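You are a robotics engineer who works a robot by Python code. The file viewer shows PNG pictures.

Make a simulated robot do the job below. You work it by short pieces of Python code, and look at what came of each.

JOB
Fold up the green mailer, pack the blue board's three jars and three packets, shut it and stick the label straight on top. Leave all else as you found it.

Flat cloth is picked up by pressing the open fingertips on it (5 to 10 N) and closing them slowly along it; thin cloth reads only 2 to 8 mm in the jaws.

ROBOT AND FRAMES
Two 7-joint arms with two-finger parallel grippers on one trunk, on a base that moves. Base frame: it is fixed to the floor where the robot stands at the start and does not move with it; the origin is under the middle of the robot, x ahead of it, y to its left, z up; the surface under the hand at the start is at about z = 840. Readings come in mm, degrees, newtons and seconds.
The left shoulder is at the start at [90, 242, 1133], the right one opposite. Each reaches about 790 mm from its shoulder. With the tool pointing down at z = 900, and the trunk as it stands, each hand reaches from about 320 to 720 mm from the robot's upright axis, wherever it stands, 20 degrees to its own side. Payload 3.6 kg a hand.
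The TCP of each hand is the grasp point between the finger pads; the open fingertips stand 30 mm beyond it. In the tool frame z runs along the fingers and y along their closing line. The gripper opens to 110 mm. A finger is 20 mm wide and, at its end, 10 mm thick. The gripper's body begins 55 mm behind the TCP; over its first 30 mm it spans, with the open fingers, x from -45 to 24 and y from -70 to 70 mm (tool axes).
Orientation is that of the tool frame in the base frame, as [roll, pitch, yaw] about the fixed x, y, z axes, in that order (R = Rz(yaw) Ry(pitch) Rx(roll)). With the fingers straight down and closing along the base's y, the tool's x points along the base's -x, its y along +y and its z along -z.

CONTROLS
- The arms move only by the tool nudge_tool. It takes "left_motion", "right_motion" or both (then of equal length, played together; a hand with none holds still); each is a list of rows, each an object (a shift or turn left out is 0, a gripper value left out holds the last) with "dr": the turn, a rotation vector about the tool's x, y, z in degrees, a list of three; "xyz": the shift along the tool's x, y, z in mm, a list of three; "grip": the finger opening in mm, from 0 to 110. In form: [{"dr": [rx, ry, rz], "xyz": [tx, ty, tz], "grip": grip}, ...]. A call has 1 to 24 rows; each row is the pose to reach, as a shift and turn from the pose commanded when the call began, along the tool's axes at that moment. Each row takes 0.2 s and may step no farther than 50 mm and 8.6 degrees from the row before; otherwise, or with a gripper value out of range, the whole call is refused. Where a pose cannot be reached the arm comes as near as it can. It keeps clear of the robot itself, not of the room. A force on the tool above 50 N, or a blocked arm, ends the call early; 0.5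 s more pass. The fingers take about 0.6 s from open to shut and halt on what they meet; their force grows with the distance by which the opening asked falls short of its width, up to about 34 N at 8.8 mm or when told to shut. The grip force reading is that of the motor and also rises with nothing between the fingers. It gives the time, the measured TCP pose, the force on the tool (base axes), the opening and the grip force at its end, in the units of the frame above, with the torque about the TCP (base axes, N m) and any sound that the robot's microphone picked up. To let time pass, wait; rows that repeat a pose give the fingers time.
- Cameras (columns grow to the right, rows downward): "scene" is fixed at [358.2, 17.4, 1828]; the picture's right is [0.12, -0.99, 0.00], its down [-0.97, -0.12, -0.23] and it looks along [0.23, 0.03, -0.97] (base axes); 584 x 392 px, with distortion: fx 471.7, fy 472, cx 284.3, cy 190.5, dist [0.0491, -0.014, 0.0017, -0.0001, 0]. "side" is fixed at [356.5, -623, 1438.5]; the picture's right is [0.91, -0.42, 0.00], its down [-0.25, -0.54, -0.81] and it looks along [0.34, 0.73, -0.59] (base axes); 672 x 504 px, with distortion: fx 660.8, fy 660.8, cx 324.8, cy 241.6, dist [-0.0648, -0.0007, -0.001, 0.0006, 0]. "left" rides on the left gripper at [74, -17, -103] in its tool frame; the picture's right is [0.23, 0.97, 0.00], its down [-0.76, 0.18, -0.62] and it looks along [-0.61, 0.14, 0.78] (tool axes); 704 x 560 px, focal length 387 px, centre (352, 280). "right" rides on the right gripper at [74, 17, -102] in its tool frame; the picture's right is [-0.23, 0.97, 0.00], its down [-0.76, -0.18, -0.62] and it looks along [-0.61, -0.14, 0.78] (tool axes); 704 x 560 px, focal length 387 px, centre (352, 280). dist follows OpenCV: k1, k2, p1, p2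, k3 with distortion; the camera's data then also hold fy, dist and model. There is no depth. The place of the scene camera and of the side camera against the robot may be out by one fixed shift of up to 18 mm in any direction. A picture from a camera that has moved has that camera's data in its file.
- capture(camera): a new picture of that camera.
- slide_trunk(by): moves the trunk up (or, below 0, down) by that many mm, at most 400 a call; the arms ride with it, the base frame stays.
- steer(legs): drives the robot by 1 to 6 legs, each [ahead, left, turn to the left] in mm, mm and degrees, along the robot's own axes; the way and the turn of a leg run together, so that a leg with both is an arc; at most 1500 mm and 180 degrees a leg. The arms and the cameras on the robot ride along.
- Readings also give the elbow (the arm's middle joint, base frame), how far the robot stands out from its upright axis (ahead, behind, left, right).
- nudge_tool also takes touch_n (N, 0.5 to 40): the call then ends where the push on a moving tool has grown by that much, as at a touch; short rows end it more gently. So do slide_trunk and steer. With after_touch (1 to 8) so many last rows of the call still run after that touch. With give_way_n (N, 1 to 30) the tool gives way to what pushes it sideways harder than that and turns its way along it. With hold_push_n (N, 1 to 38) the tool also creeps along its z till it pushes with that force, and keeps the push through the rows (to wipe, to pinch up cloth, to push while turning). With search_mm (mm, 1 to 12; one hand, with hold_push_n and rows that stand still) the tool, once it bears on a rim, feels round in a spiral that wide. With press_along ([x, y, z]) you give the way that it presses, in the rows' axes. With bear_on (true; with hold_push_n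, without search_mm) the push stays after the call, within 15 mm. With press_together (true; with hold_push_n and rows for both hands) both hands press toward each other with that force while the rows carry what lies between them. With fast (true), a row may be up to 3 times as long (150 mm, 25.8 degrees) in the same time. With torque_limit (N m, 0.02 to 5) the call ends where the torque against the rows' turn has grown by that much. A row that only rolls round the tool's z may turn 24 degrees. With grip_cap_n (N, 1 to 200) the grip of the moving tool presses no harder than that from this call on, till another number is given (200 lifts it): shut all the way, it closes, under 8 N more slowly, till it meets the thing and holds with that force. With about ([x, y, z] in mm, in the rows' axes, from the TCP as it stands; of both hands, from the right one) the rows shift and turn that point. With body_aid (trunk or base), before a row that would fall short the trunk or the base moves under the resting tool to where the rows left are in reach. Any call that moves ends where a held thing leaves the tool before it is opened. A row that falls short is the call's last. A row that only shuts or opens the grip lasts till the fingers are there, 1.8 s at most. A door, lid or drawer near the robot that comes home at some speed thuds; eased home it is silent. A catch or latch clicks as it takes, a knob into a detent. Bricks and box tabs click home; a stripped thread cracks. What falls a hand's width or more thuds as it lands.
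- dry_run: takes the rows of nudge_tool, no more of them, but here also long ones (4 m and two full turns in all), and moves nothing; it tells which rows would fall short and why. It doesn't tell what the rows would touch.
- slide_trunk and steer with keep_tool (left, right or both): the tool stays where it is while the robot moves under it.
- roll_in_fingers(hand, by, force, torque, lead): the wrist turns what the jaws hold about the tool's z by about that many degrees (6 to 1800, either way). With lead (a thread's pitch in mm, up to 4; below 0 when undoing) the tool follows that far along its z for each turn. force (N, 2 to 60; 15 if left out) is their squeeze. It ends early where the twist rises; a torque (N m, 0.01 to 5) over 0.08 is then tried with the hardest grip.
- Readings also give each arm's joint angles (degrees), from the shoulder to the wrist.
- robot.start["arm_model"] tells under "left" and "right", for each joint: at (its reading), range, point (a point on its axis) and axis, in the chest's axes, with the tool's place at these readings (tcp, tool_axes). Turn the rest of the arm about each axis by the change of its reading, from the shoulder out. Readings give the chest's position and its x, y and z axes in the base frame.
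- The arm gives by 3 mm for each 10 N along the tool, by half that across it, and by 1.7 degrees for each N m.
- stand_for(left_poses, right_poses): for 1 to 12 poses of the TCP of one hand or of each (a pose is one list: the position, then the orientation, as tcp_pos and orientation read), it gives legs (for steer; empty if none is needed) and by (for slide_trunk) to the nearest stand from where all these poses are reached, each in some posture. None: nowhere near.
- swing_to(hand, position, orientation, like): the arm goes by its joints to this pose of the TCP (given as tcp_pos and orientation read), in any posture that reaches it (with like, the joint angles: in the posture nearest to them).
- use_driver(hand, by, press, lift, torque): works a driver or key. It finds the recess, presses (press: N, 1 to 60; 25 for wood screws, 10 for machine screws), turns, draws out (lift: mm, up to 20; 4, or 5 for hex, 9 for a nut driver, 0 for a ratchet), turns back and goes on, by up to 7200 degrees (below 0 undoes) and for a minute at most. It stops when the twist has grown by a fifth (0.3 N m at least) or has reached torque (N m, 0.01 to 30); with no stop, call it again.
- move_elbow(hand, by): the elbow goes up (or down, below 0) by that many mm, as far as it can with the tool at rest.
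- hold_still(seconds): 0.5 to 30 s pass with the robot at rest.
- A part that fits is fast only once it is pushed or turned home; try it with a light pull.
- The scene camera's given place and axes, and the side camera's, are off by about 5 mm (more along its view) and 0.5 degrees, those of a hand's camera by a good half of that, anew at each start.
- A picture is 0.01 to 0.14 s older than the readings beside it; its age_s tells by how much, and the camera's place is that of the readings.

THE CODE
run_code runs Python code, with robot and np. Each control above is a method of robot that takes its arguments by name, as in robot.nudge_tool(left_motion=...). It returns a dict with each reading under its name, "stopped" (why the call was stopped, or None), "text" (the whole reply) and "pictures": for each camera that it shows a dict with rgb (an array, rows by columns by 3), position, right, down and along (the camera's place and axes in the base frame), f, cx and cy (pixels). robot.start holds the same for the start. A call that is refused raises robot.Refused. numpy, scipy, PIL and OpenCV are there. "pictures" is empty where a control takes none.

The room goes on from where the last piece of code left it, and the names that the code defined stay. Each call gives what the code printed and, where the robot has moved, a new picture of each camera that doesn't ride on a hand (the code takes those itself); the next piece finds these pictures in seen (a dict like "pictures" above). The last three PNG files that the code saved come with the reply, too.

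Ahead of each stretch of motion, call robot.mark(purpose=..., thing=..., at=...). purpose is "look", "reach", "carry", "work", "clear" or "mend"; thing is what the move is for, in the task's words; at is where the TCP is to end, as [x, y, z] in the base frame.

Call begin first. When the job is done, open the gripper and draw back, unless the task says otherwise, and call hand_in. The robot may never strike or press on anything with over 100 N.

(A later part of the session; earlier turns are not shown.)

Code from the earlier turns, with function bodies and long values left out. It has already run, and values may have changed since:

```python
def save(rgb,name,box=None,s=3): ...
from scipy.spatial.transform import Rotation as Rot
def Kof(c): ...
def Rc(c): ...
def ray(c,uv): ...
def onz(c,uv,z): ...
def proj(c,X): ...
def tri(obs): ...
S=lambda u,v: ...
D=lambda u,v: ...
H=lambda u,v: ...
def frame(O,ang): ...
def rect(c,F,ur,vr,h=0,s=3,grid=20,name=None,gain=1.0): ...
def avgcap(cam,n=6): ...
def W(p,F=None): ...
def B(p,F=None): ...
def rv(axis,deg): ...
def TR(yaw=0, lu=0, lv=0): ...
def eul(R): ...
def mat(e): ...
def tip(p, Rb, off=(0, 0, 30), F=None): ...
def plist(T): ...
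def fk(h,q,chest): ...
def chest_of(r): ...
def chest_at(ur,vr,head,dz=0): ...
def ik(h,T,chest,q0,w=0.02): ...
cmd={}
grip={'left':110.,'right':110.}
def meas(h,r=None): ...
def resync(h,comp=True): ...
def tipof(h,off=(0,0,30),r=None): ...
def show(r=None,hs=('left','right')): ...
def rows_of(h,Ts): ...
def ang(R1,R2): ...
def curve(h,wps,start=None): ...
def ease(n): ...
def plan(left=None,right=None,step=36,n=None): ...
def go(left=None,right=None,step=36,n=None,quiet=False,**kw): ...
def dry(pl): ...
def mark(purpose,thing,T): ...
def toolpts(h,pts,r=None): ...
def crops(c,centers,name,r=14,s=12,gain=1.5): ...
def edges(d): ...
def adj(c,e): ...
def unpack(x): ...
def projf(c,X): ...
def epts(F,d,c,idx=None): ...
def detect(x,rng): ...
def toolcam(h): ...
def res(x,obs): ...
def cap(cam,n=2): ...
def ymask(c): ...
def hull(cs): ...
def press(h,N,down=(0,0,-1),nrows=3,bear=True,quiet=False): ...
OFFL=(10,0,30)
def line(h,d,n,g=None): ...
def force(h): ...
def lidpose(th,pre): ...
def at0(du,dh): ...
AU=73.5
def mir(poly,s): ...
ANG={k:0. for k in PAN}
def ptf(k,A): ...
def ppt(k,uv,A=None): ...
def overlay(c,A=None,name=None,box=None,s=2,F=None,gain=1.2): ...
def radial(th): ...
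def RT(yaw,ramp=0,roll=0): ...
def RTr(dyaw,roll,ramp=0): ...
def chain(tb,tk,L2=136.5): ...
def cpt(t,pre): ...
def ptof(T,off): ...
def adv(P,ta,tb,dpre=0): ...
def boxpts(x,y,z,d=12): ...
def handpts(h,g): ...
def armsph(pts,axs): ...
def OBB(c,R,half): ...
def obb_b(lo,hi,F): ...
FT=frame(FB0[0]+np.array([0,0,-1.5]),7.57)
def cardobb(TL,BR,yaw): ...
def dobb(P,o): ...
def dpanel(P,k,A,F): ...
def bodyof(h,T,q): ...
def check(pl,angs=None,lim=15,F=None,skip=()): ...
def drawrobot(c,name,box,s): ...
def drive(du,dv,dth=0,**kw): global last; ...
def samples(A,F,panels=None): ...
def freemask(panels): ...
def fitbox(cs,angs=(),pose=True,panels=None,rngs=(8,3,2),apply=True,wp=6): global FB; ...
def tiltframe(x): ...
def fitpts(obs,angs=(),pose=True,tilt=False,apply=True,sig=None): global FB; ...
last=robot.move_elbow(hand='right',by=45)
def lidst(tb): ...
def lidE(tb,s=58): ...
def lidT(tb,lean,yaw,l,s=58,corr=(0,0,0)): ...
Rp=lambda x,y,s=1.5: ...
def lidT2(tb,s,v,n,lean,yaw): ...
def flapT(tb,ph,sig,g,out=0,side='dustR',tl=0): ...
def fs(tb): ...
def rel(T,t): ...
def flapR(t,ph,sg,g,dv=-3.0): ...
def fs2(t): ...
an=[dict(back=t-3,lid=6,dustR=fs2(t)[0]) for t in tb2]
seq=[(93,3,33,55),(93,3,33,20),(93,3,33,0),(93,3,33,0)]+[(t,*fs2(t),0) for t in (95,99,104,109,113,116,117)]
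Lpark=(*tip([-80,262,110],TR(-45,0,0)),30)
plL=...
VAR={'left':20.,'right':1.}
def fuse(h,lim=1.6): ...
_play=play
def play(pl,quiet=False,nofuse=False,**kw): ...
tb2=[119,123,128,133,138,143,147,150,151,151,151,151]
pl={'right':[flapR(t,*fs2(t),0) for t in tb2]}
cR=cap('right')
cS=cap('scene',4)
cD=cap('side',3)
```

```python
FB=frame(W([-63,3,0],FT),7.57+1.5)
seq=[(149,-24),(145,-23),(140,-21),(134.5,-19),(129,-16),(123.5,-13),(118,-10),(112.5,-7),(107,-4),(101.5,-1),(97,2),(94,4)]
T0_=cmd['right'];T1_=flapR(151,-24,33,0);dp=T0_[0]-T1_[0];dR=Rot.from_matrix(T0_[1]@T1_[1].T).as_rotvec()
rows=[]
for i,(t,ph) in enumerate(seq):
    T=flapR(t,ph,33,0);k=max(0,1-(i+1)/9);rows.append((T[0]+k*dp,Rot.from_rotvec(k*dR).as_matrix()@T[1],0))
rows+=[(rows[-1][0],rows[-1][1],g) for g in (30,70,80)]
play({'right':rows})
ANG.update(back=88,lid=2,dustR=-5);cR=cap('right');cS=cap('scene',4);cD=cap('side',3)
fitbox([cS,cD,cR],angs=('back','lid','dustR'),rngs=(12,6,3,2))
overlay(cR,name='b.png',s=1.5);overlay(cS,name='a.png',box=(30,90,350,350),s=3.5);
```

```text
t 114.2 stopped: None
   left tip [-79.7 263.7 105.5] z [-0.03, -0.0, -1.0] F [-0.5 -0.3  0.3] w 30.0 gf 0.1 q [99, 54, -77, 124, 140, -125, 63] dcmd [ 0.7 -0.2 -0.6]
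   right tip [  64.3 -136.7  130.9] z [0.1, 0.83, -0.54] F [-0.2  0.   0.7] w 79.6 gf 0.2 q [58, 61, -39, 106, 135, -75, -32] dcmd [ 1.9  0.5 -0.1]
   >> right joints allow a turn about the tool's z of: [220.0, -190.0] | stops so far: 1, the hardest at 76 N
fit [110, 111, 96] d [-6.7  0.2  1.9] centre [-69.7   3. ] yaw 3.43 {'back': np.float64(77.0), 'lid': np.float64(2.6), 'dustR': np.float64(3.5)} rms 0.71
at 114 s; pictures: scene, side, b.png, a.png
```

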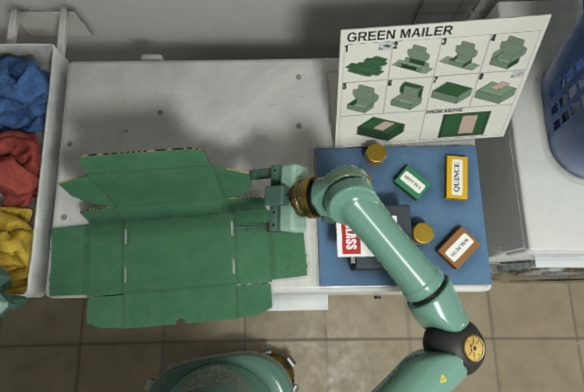

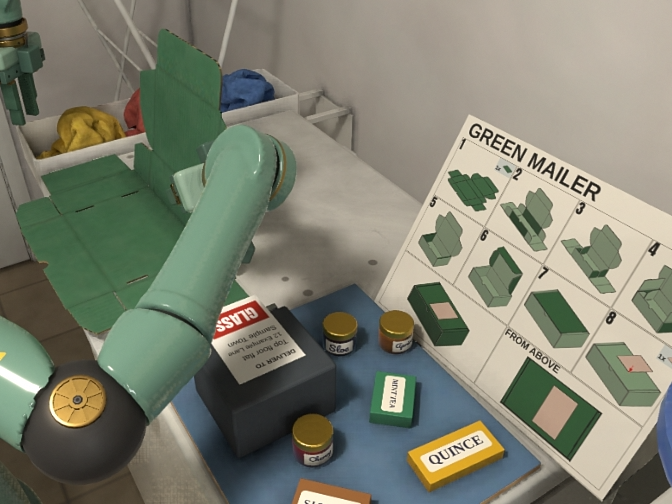

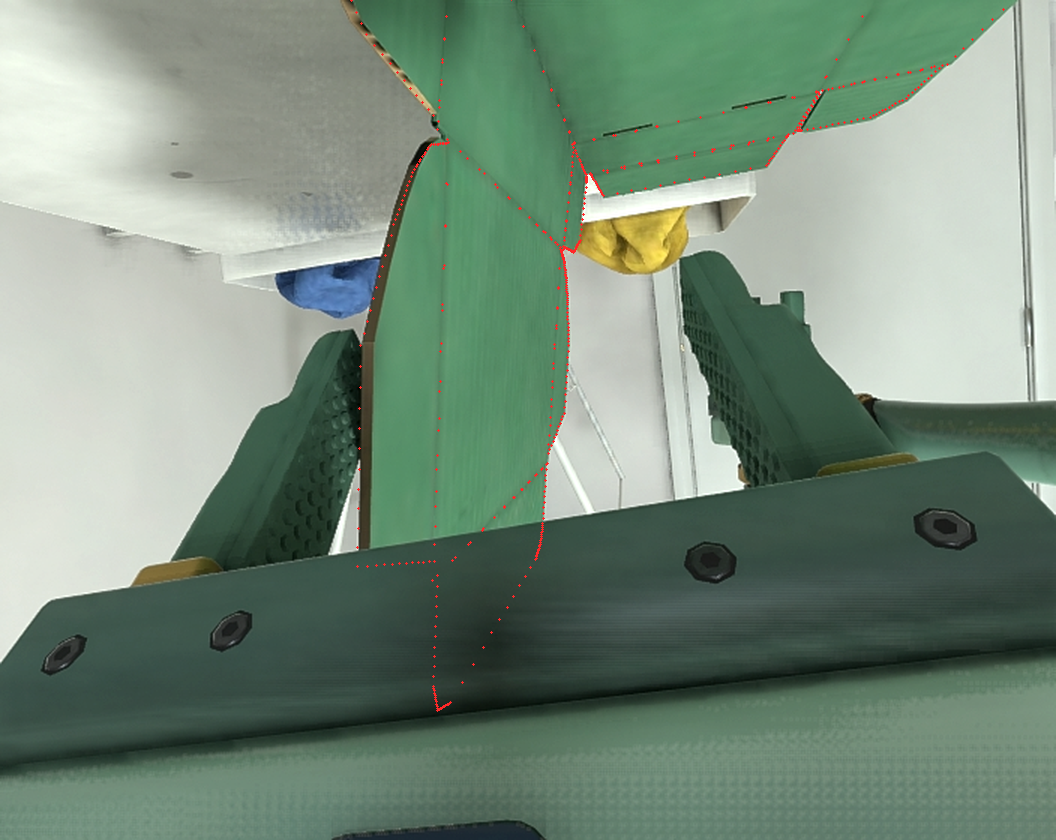

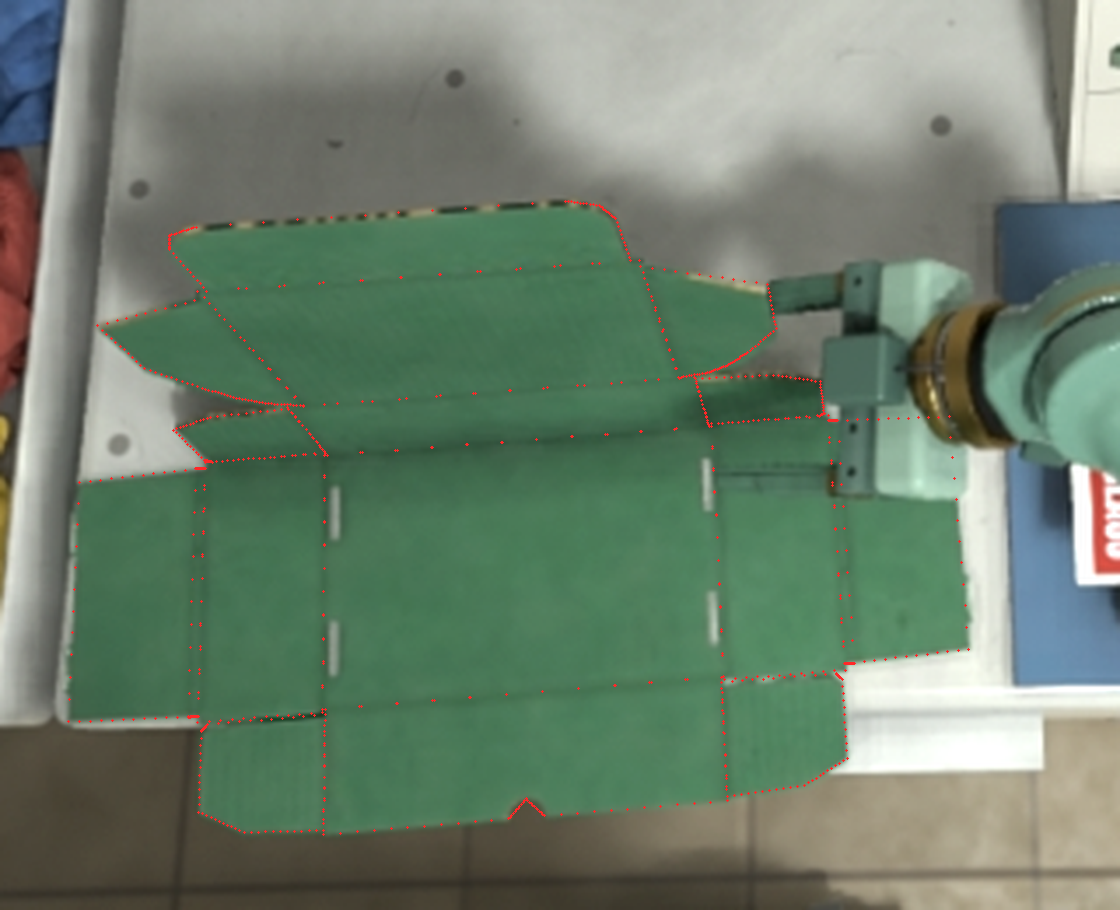

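```python
p,R=cmd['right'];RH=TR(90,0,-20);OFFR=(10,0,30)
wr=[(p-R[:,2]*50+FB[1]@np.array([6,0,0]),R,80),(*tip([35,-185,150],TR(88,-3,-48)),60),(*tip([18,-105,70],TR(90,0,-27),OFFR),34),(*tip([20,-62,9],RH,OFFR),30)]
def fwT(th,al,l=13,v=45,gap=0,r=68.5):
    t=np.radians(th);e=np.array([-np.cos(t),0,np.sin(t)]);m=np.array([-np.sin(t),0,-np.cos(t)]);Rb=TR(-90,-al);H_=np.array([-AU,v,1.2])
    # tool y is +u here; the leading face is y=+10
    if th<=90-al: return (*tip(H_+r*e+(1.2+gap)*m,Rb,(0,10,30-l)),0)
    return (*tip(H_+(r-l)*e+(1.2+gap)*m,Rb,(0,9,29)),0)
print(np.round(TR(-90),1).tolist())
Tf=fwT(0,20,13,gap=0);Tf0=(Tf[0]+FB[1]@np.array([-9,0,0]),Tf[1],0)
wl=[(*tip([-150,150,85],TR(-70,-10,0)),0),(*tip([-165,60,25],TR(-88,-19,0)),0),Tf0]
pl=plan(left=wl,right=wr,step=34);check(pl,lim=18);dry(pl)
ths=[0,6,14,24,35,46,57,68,79,90,101,112,122,130,135]
plF={'left':[fwT(t,np.interp(t,[0,35,85,135],[20,20,5,-5])) for t in ths],'right':[wr[-1]]*len(ths)}
check(plF,angs=[dict(front=t) for t in ths],lim=18);dry({'left':pl['left'][-8::2]+plF['left']})
```

```text
[[-0.0, 1.0, 0.0], [1.0, 0.0, 0.0], [0.0, 0.0, -1.0]]
CHECK n=11: right/f-/dustR 4@0; left/IK -12@5; left/f+/front 6@9; right/f+/table 9@10; right/f+/base 7@10; right/f-/table 9@10; right/f-/base 7@10; right/body/lid 13@10; right/body/dustR 13@10 {'left': [86, 8, -100, 135, 100, -130, 79], 'right': [73, 40, -65, 110, 110, -101, 9]}
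DRY: left hand would fall short: row 5, 6, 8, 9, 10, 11 (row 5: joint 4 at its end (1 is at the shoulder); short by 11.0 mm and 2.0 degrees; the last pose is in reach with the trunk moved by 100.0 mm; with body_aid the robot looks for a place from which the rows are in reach)
CHECK n=15: left/f+/front -1@1; left/f-/front 8@14; right/f+/table 9@0; right/f+/base 7@0; right/f-/table 9@0; right/f-/base 7@0; right/body/lid 13@0; right/body/dustR 13@0; hands 14@14; right/f+/front 11@14 {'left': [84, 11, -74, 101, 130, -134, 42], 'right': [74, 40, -66, 110, 110, -100, 9]}
DRY: left hand would fall short: row 2, 3, 4, 5, 6, 7, 8 (row 2: joint 4 at its end (1 is at the shoulder); short by 32.0 mm and 6.0 degrees; another posture of the arm reaches the last pose; with body_aid the robot looks for a place from which the rows are in reach)
at 114 s; pictures: scene, side
```

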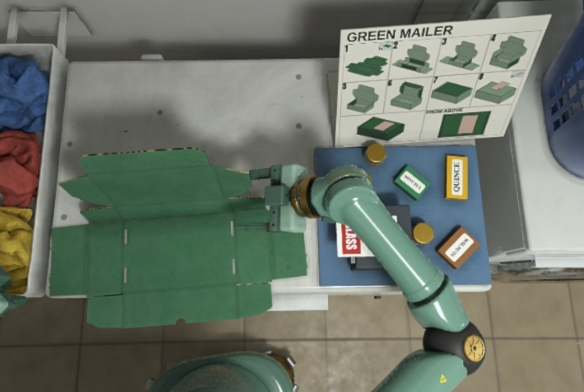

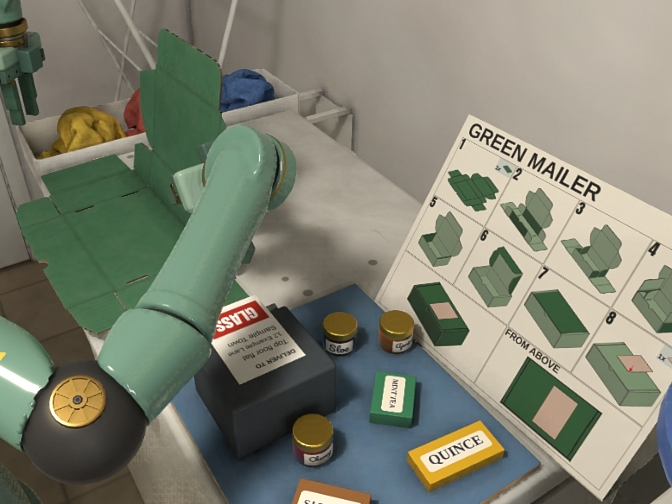

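```python
wr=[(p-R[:,2]*50+FB[1]@np.array([6,0,0]),R,80),(*tip([30,-185,150],TR(88,-3,-48)),60),(*tip([12,-105,70],TR(90,0,-27),OFFR),42),(*tip([14,-60,8],RH,OFFR),40)]
pl=plan(right=wr,step=34);check(pl,lim=18)
mark('reach','green mailer (hold the base down)',tip([14,-60,2],RH,OFFR))
play(pl,quiet=True);press('right',9,bear=False);print(tipof('right',OFFR))
cS=cap('scene',4);cD=cap('side',3);cL=cap('left')
fitbox([cS,cD],angs=('back','lid','dustR'),rngs=(14,6,3,2))
overlay(cS,name='a.png',box=(30,90,350,350),s=3.5);
```

```text
CHECK n=11: right/f-/dustR 4@0; right/f+/table 8@10; right/f+/base 6@10; right/f-/table 8@10; right/f-/base 6@10 {'right': [73, 40, -65, 111, 109, -101, 10]}
t 117.7 stopped: None
   left tip [-64.7 265.9 105.8] z [-0.02, -0.0, -1.0] F [-0.1 -0.2 -0.6] w 30.0 gf 0.0 q [99, 54, -77, 123, 140, -125, 63] dcmd [-0.  -0.1 -0.3]
   right tip [ 14.8 -50.8   4.4] z [0.0, 0.34, -0.94] F [-1.3 -1.2  7.9] w 40.5 gf 0.1 q [72, 40, -66, 111, 108, -100, 9] dcmd [-0.2 -0.6  2.3]
   >> right joints allow a turn about the tool's z of: [170.0, -190.0] | stops so far: 1, the hardest at 76 N
[ 14.8 -60.2   1. ]
fit [124, 118] d [-0.1 -0.2 -0.1] centre [-69.8   2.8] yaw 3.32 {'back': np.float64(75.0), 'lid': np.float64(3.2), 'dustR': np.float64(7.2)} rms 0.67
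at 118 s; pictures: scene, side, a.png
```

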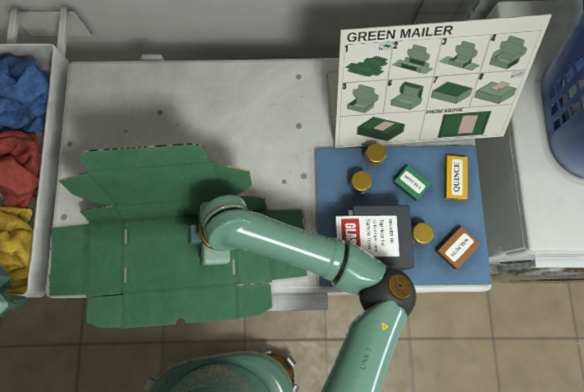

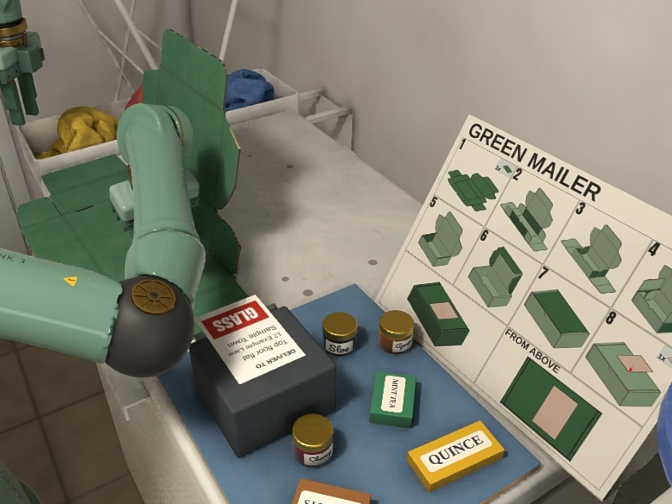

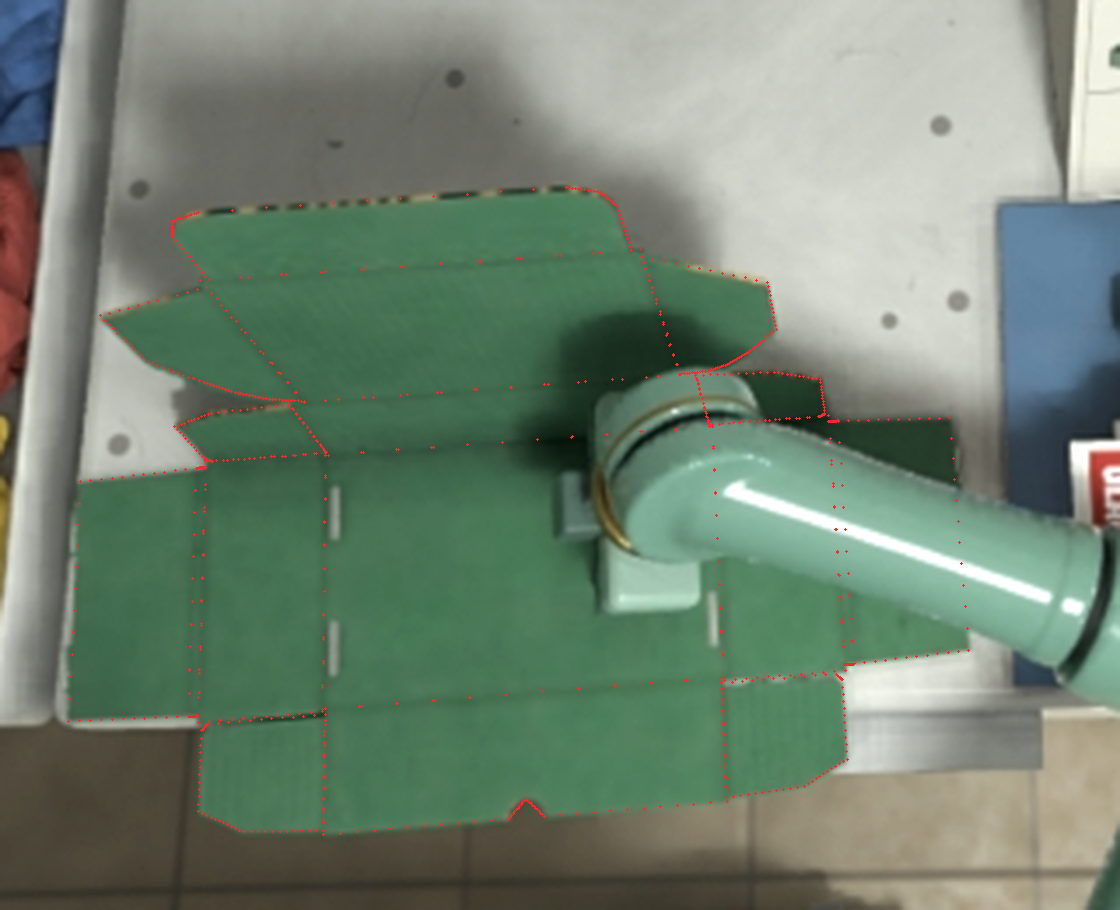

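```python
def carry(T,F0_,F1_,s=1):
    Rm=Rot.from_rotvec(s*Rot.from_matrix(F1_[1]@F0_[1].T).as_rotvec()).as_matrix();O=F0_[0]+s*(F1_[0]-F0_[0])
    return (O+Rm@(T[0]-F0_[0]),Rm@T[1])
Fn=frame(W([-42,-3,0],FT),7.57)
Tc=cmd['right'];mark('carry','green mailer',carry(Tc,FB,Fn))
play({'right':[carry(Tc,FB,Fn,s) for s in ease(6)]},quiet=True)
FB=Fn;press('right',27,nrows=2)
cS=cap('scene',4);cD=cap('side',3);fitbox([cS,cD],angs=('back','lid','dustR'),rngs=(8,3,2))
Tf=fwT(0,20,13,v=40);Tf0=(Tf[0]+FB[1]@np.array([-8,0,0]),Tf[1],0)
wl=[(*tip([-125,150,80],TR(-70,-6,0)),0),(*tip([-160,58,22],TR(-88,-17,0)),0),Tf0]
pl=plan(left=wl,step=34);check(pl,lim=18);dry(pl)
plF={'left':[fwT(t,np.interp(t,[0,35,85,135],[20,20,5,-3]),v=40) for t in ths]}
check(plF,angs=[dict(front=t) for t in ths],lim=18);dry({'left':pl['left'][-8::2]+plF['left']})
```

```text
t 119.9 stopped: None
   left tip [-110.8  266.6  105.3] z [-0.02, -0.0, -1.0] F [-0.2 -0.2  0.2] w 30.0 gf 0.1 q [99, 54, -77, 123, 140, -125, 63] dcmd [-2.5 -1.  -0.8]
   right tip [ 15.  -49.6   4.7] z [-0.0, 0.35, -0.94] F [-4.1  0.6 25.5] w 40.2 gf 0.0 q [72, 40, -65, 106, 108, -99, 8] dcmd [-0.6 -1.1  7.1]
   >> right joints allow a turn about the tool's z of: [170.0, -180.0] | stops so far: 1, the hardest at 76 N
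fit [127, 125] d [-9.9  3.5  2.7] centre [-51.9   0.5] yaw 2.69 {'back': np.float64(72.0), 'lid': np.float64(2.8), 'dustR': np.float64(7.1)} rms 0.66
CHECK n=11: left/f+/front 4@9; left/f-/front 17@9 {'left': [83, 9, -97, 131, 99, -130, 72]}
DRY: left hand would fall short: row 10, 11 (row 10: the arm would meet the robot's body; short by 18.0 mm and 1.0 degrees; the last pose is in reach with the trunk moved by 50.0 mm; with body_aid the robot looks for a place from which the rows are in reach)
CHECK n=15: left/f+/front -1@1; left/f-/front 8@14; right/f+/base -0@0; right/f-/base -0@0; right/body/dustR 17@0; hands 16@14; right/body/front 15@11; right/f+/front 8@14 {'left': [85, 9, -74, 96, 126, -132, 38]}
DRY: left hand would fall short: row 4 (row 4: the arm would meet the robot's body; short by 14.0 mm and 2.0 degrees; another posture of the arm reaches the last pose; with body_aid the robot looks for a place from which the rows are in reach)
at 120 s; pictures: scene, side
```

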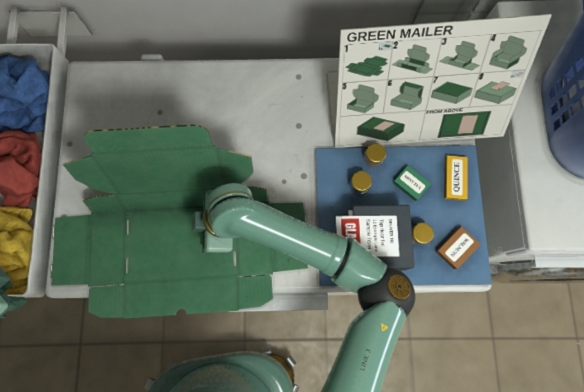

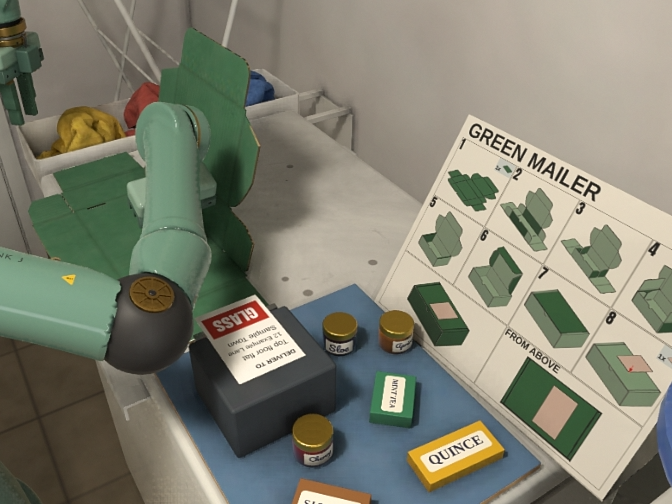

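```python
al=lambda t: float(np.interp(t,[0,40,85,135],[14,14,4,-3]))
Tf=fwT(0,14,14,v=45);Tf0=(Tf[0]+FB[1]@np.array([-5,0,0]),Tf[1],0)
wl=[(*tip([-120,150,80],TR(-70,-5,0)),0),(*tip([-156,60,20],TR(-88,-12,0)),0),Tf0]
pl=plan(left=wl,step=34);check(pl,lim=18);dry(pl)
ths=[0,2,7,15,25,36,47,58,69,80,91,102,112,121,128,133,135]
gp=lambda t: float(np.interp(t,[0,2,30,70,135],[-1,-2.5,-2.5,0,0]))
def fwT2(t,l=14,v=45):
    T=fwT(t,al(t),l,v);return (T[0]+FB[1]@np.array([-gp(t),0,0]),T[1],0)
plF={'left':[fwT2(t) for t in ths]}
check(plF,angs=[dict(front=t) for t in ths],lim=18);dry({'left':pl['left'][-6::2]+plF['left']})
```

```text
CHECK n=11: left/f+/front 2@10; left/f-/front 15@9 {'left': [81, 12, -92, 129, 103, -128, 65]}
DRY: every row is in reach
CHECK n=17: left/f+/front -1@9; left/f-/front 8@16; right/f+/base -0@0; right/f-/base -0@0; right/body/dustR 17@0; hands 21@16; right/body/front 15@12; right/f+/front 8@16 {'left': [86, 10, -75, 97, 126, -131, 37]}
DRY: every row is in reach
at 120 s; pictures: scene, side
```

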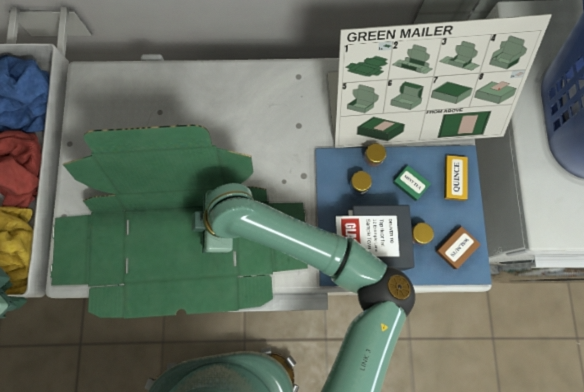

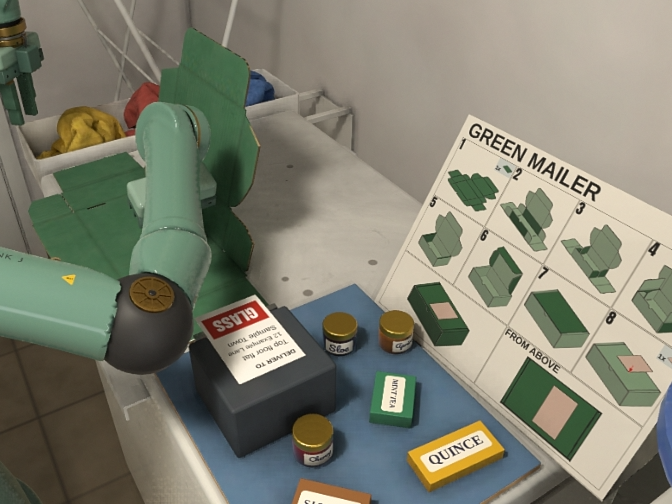

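```python
mark('reach','front wall of the mailer',Tf)
play(pl)
cL=cap('left');overlay(cL,name='a.png',s=1.5);
cS=cap('scene',4);cD=cap('side',3);fitbox([cS,cD],angs=('back','lid','dustR'),rngs=(8,3,2))
```

```text
t 123.1 stopped: None
   left tip [-154.1   47.4  -14.1] z [0.24, 0.01, -0.97] F [-0.3  0.4  0. ] w 0.0 gf 23.8 q [81, 12, -92, 129, 104, -129, 66] dcmd [-0.8  2.2  1.9]
   right tip [ 22.6 -54.3   4.7] z [0.02, 0.35, -0.94] F [-4.  -0.5 26.6] w 40.3 gf 0.1 q [72, 39, -65, 106, 108, -99, 7] dcmd [-0.6 -1.1  7.1]
   >> left joints allow a turn about the tool's z of: [250.0, -50.0] | stops so far: 1, the hardest at 76 N
fit [136, 117] d [-0.1 -0.1  0. ] centre [-52.    0.5] yaw 2.72 {'back': np.float64(71.9), 'lid': np.float64(2.9), 'dustR': np.float64(7.2)} rms 0.65
at 123 s; pictures: scene, side, a.png
```

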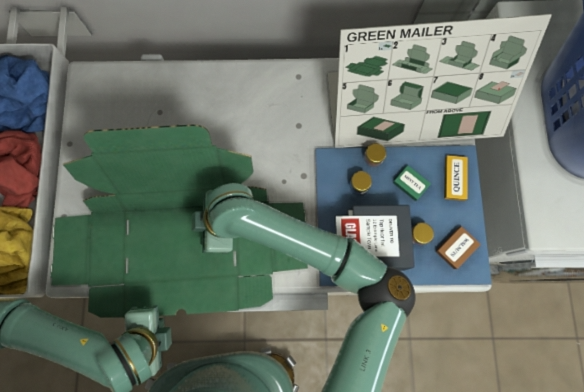

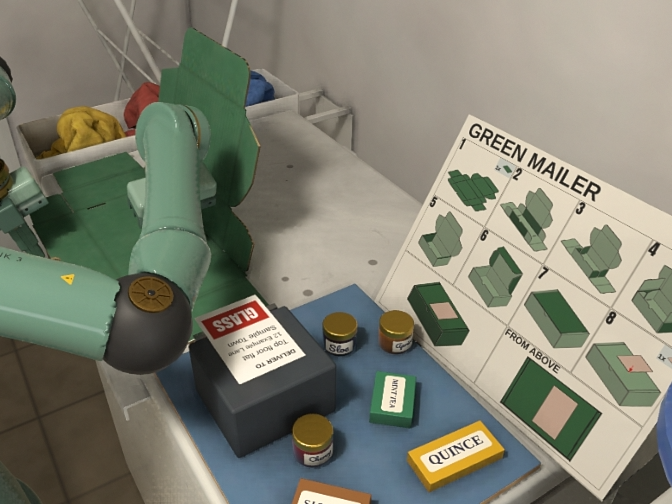

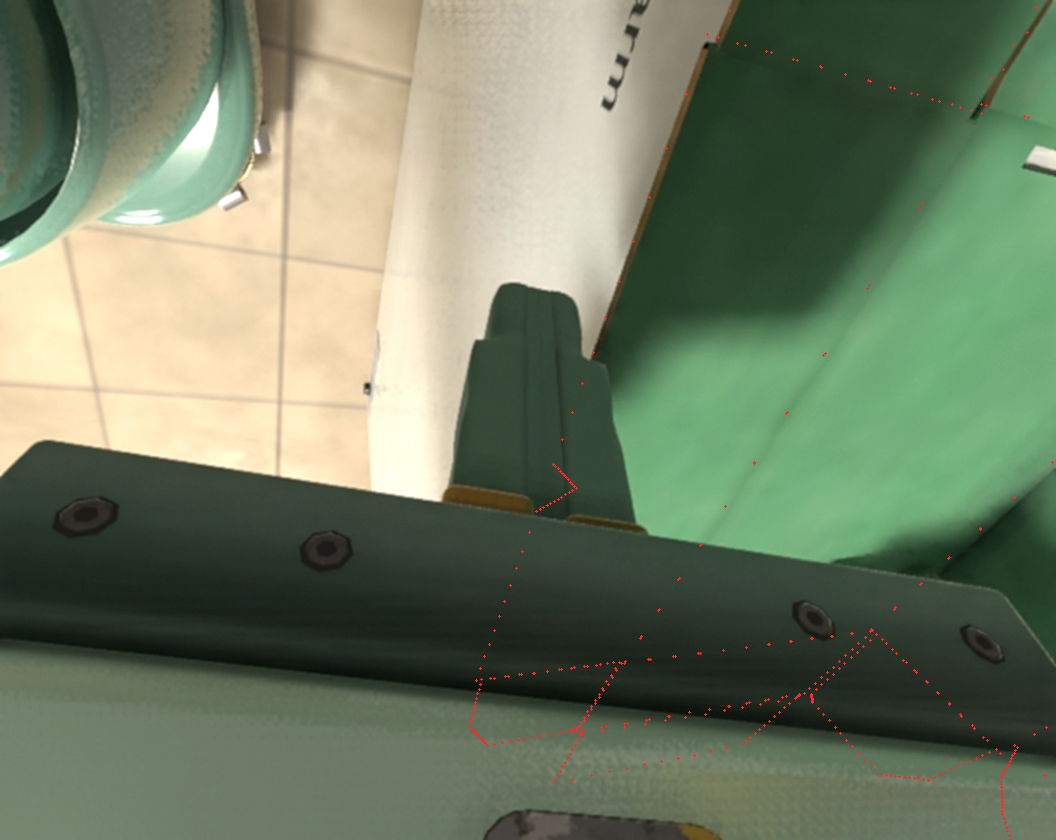

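```python
mark('work','front wall of the mailer',fwT2(135))
plF={'left':[fwT2(t) for t in ths]}
play({'left':plF['left'][:7]},nofuse=True)
cL=cap('left');ANG['front']=47;overlay(cL,name='a.png',s=1.5);
```

```text
t 125.0 stopped: None
   left tip [-127.7   44.3   32.2] z [0.21, 0.0, -0.98] F [-3.5  1.5 -2.4] w 0.0 gf 24.3 q [88, 12, -86, 125, 114, -128, 61] dcmd [-1.  -0.8 -2.4]
   right tip [ 21.5 -53.6   4.8] z [0.02, 0.35, -0.94] F [-3.5 -0.1 25.7] w 40.3 gf 0.0 q [72, 39, -65, 106, 108, -99, 7] dcmd [-1.7 -0.5  7.2]
   >> left joints allow a turn about the tool's z of: [250.0, -120.0] | stops so far: 1, the hardest at 76 N
at 125 s; pictures: scene, side, a.png
```

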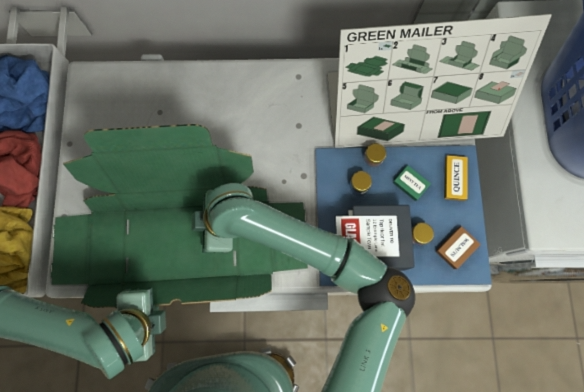

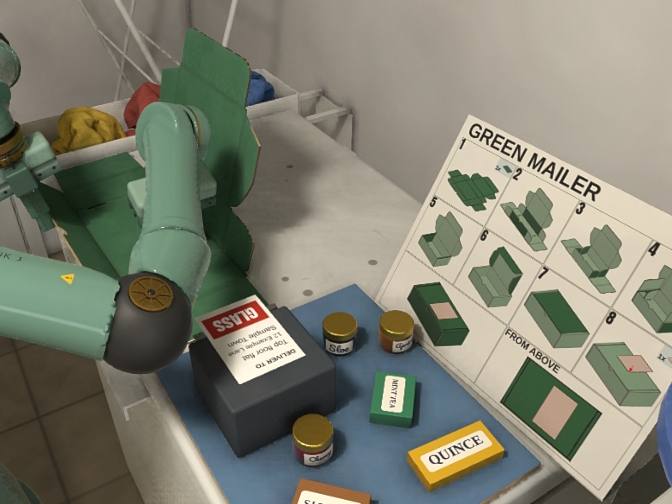

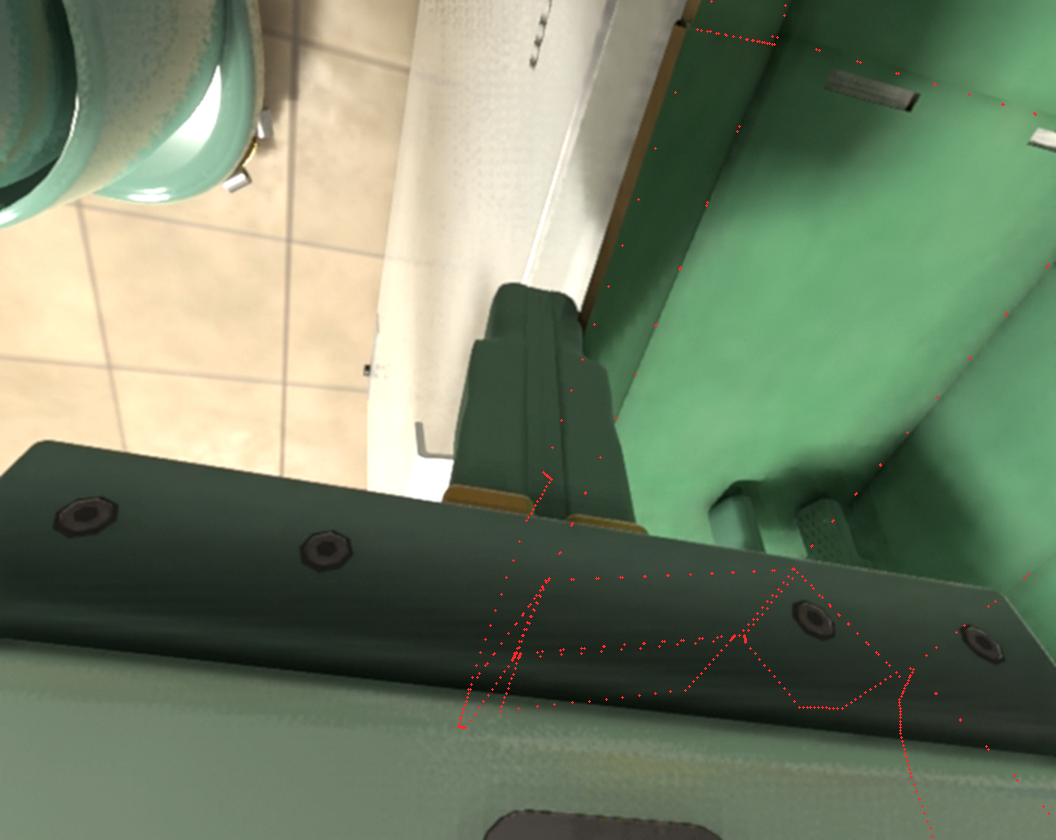

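```python
ths2=[52,61,71,81,91,101,111,120,127,132,135,135,135]
ls=[15,16,17,17,17,17,17,17,17,17,17,17,17]
plF={'left':[fwT2(t,l) for t,l in zip(ths2,ls)]}
play(plF,nofuse=True)
cL=cap('left');ANG['front']=133;cS=cap('scene',4);cD=cap('side',3);fitbox([cS,cD,cL],angs=('front','back'),rngs=(6,3,2));overlay(cL,name='a.png',s=1.5);
```

```text
t 127.7 stopped: None
   left tip [-47.4  44.3  39.2] z [-0.05, 0.01, -1.0] F [-3.4  3.2  1.2] w 0.0 gf 24.1 q [86, 10, -77, 98, 126, -129, 37] dcmd [-0.4 -0.9  1.2]
   right tip [ 21.6 -53.8   4.8] z [0.02, 0.35, -0.94] F [-2.  -0.3 26.4] w 40.3 gf 0.1 q [72, 40, -65, 106, 108, -99, 8] dcmd [-1.6 -0.6  7.2]
   >> left joints allow a turn about the tool's z of: [230.0, -190.0] | stops so far: 1, the hardest at 76 N
fit [107, 89, 0] d [ 0.9 -0.3 -0.1] centre [-51.1   0.2] yaw 2.57 {'front': np.float64(133.0), 'back': np.float64(71.9)} rms 0.59
at 128 s; pictures: scene, side, a.png
```

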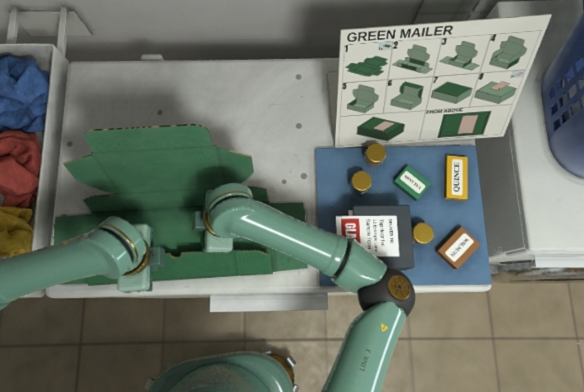

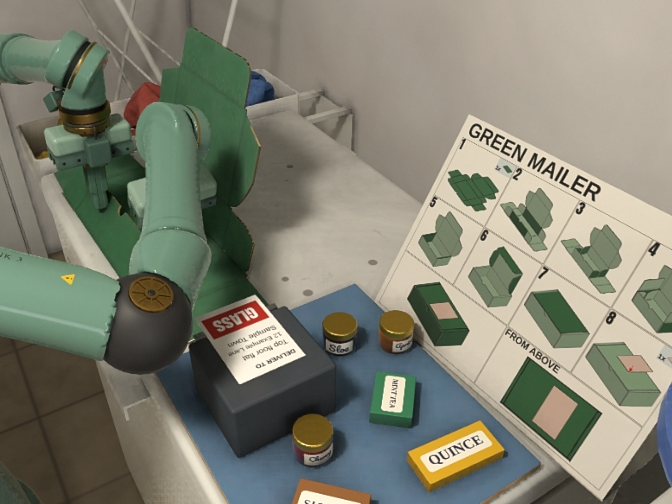

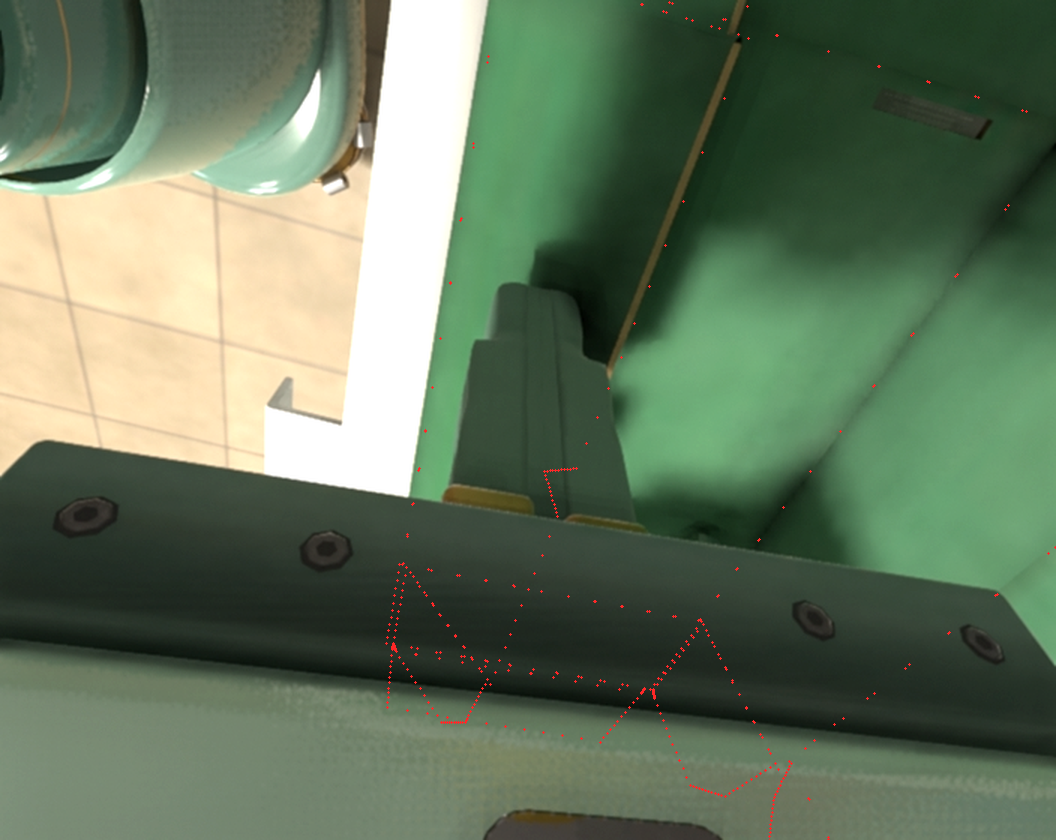

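```python
seq=[138,141,141,141,136,127,116,104,92,80,69,60,55]
rows=[fwT2(t,17) for t in seq]
play({'left':rows[:4]},nofuse=True)
def earT(k,A,psi,Rb,r=33,w=52,off=14,g=0):
    # fingertip beside the outer face of ear k, folded by psi
    A=dict(A);A[k]=psi;s=1 if k[-1]=='L' else -1;R,t=ptf(k,A);u=(AU+r)*(1 if k[0]=='b' else -1)
    return (*tip(R@np.array([u,s*(113+w),-off])+t,Rb),g)
A=dict(ANG);A['front']=66
Te=earT('fearL',A,0,TR(-90,-16,6),off=24)
pl=plan(left=rows[4:]+[(*tip([-120,100,38],TR(-90,-15,3)),0),Te],step=22)
mark('reach','left front ear of the mailer',Te);dry(pl)
play(pl)
ANG['front']=70;cL=cap('left');cS=cap('scene',4);cD=cap('side',3);fitbox([cS,cD,cL],angs=('front','back'),rngs=(10,4,2));overlay(cL,name='a.png',s=1.5);overlay(cS,name='b.png',box=(30,90,350,350),s=3.5);
```

```text
t 128.6 stopped: None
   left tip [-45.4  45.   36.1] z [-0.05, 0.01, -1.0] F [-5.4  4.2  6. ] w 0.0 gf 23.8 q [86, 10, -77, 97, 125, -129, 36] dcmd [-2.1 -0.2  2. ]
   right tip [ 20.9 -53.4   4.8] z [0.02, 0.35, -0.94] F [-1.1 -0.  25.2] w 40.3 gf 0.0 q [72, 40, -65, 106, 108, -99, 7] dcmd [-1.6 -0.6  7.2]
   >> left joints allow a turn about the tool's z of: [230.0, -190.0] | stops so far: 1, the hardest at 76 N
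DRY: every row is in reach
t 131.6 stopped: None
   left tip [-109.9  164.    21. ] z [0.28, -0.1, -0.96] F [-0.  -0.2  0.4] w 0.0 gf 24.3 q [72, 41, -72, 140, 100, -122, 38] dcmd [-1.1 -1.1 -0.2]
   right tip [ 21.  -53.4   4.8] z [0.02, 0.35, -0.94] F [-1.7  0.1 26.5] w 40.3 gf 0.1 q [72, 39, -65, 106, 108, -99, 7] dcmd [-1.5 -0.7  7.2]
   >> left joints allow a turn about the tool's z of: [220.0, -130.0] | stops so far: 1, the hardest at 76 N
fit [148, 129, 13] d [-0.3  0.1  0. ] centre [-51.4   0.3] yaw 2.58 {'front': np.float64(72.1), 'back': np.float64(71.7)} rms 0.66
at 132 s; pictures: scene, side, a.png, b.png
```

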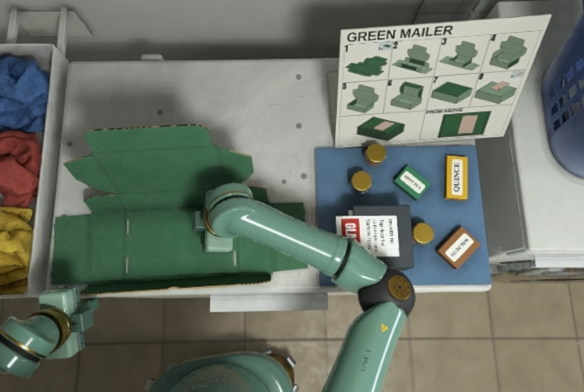

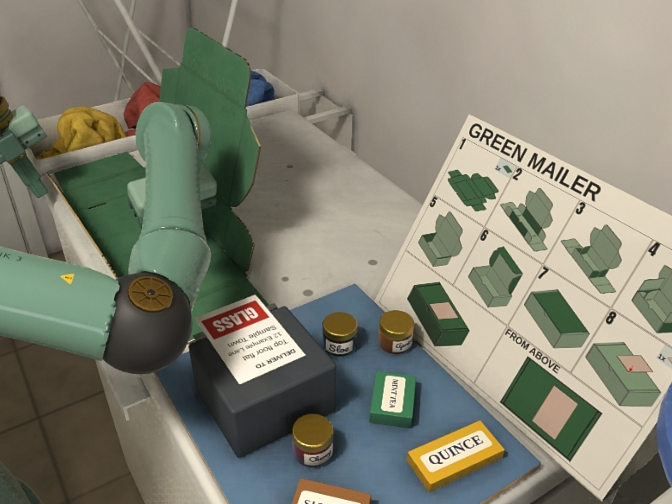

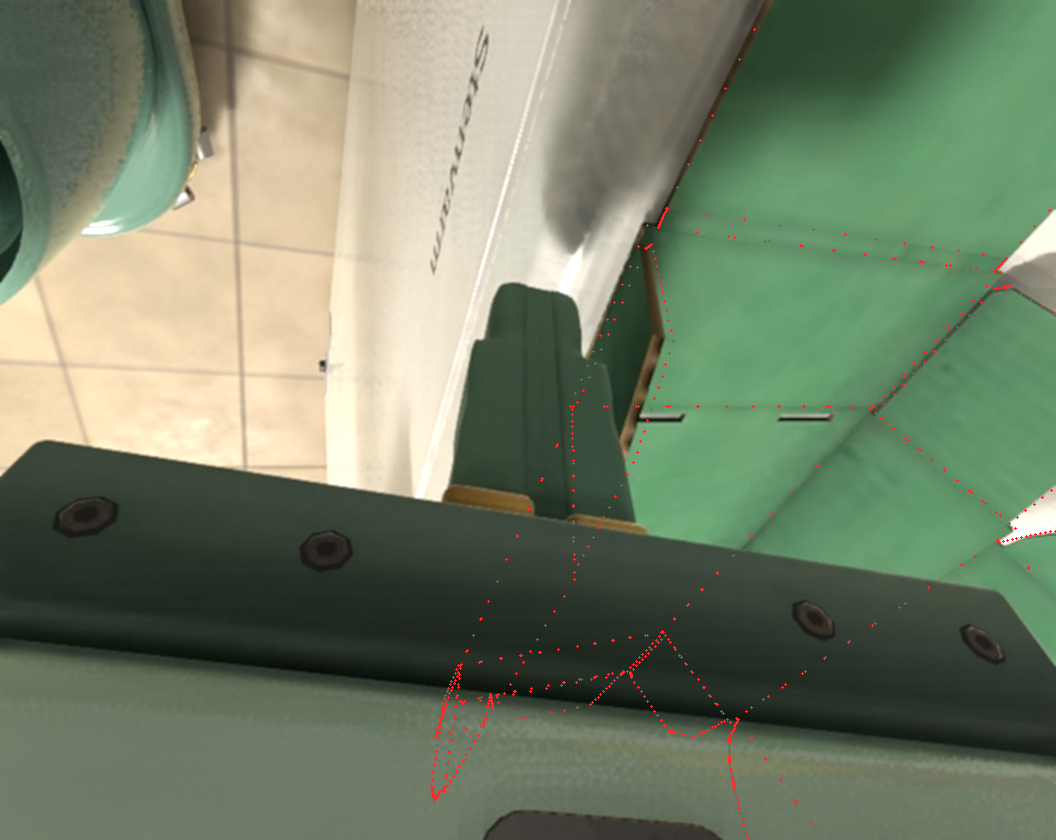

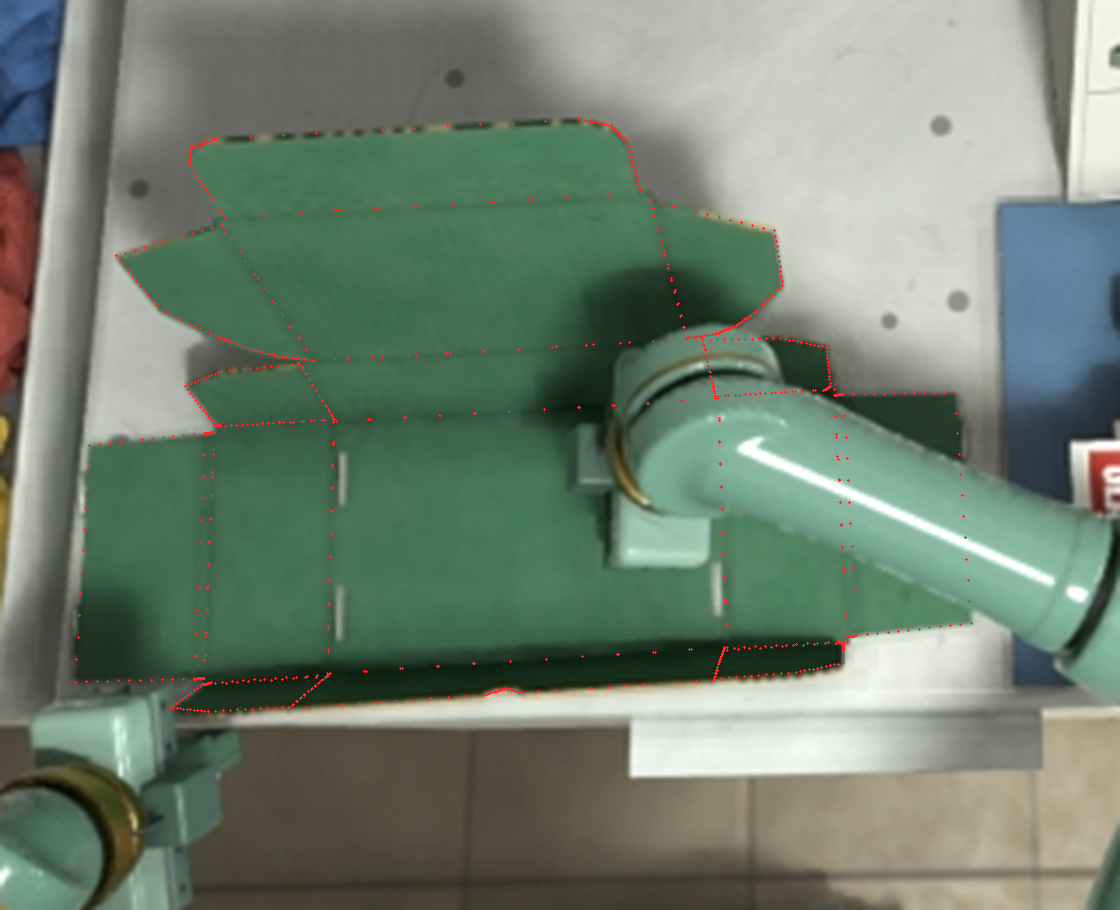

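```python
def earseq(k,Rf,psis,A,off=14,w=48,r=36):
    return [earT(k,A,p,Rf(p),r=r,w=w,off=off) for p in psis]
A=dict(ANG);A['front']=76;A['back']=76
ps=[-4,10,27,45,63,81,99,116,130,139,141,141]
Rf=lambda p:TR(-90,float(np.interp(p,[0,135],[-15,-8])),float(np.interp(p,[0,135],[6,12])))
s1=earseq('fearL',Rf,ps,A);an1=[dict(front=76,fearL=min(135,max(0,p))) for p in ps]
check({'left':s1},angs=an1,lim=15);dry({'left':s1})
Rbk=lambda p:TR(-90,float(np.interp(p,[0,135],[2,-4])),float(np.interp(p,[0,45,135],[44,42,30])))
wl=[earT('fearL',A,118,Rf(118),r=37,w=50),earT('fearL',A,85,TR(-90,-6,18),r=42,w=58),(*tip([-12,170,66],TR(-90,-2,28)),0),(*tip([60,208,62],TR(-90,0,40)),0),(*tip([112,196,46],TR(-90,2,44)),0),earT('bearL',A,0,Rbk(0),r=36,w=52,off=27)]
g0=grip['left'];c0_=cmd['left'];cmd['left']=s1[-1][:2];s2=plan(left=wl,step=30)['left'];cmd['left']=c0_
check({'left':s2},angs=[dict(front=72,fearL=max(72,135-18*(i+1))) for i in range(len(s2))],lim=15)
s3=earseq('bearL',Rbk,ps,A,off=15)
check({'left':s3},angs=[dict(front=72,fearL=72,back=76,bearL=min(135,max(0,p))) for p in ps],lim=15);dry({'left':s1[::4]+s2[::2]+s3})
```

```text
CHECK n=12: left/f+/fearL -1@4; right/f+/base -0@0; right/f-/base -0@0; left/f-/fearL -1@7 {'left': [77, 25, -68, 116, 109, -118, 28]}
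DRY: every row is in reach
CHECK n=12: left/f+/fearL -1@1; left/f-/fearL -1@2; right/f+/base -0@0; right/f-/base -0@0; left/cam/cloths -26@10; left/f-/bearL 1@11 {'left': [69, 21, -40, 62, 123, -110, -33]}
CHECK n=12: left/f+/bearL -1@10; left/f-/bearL -1@2; left/cam/cloths -21@1; right/f+/base -0@0; right/f-/base -0@0; right/body/lid 15@0; right/body/dustR 14@0; left/body/dustL 4@4; left/body/lid 10@10 {'left': [67, 22, -49, 95, 108, -109, -2]}
DRY: every row is in reach
at 132 s; pictures: scene, side
```

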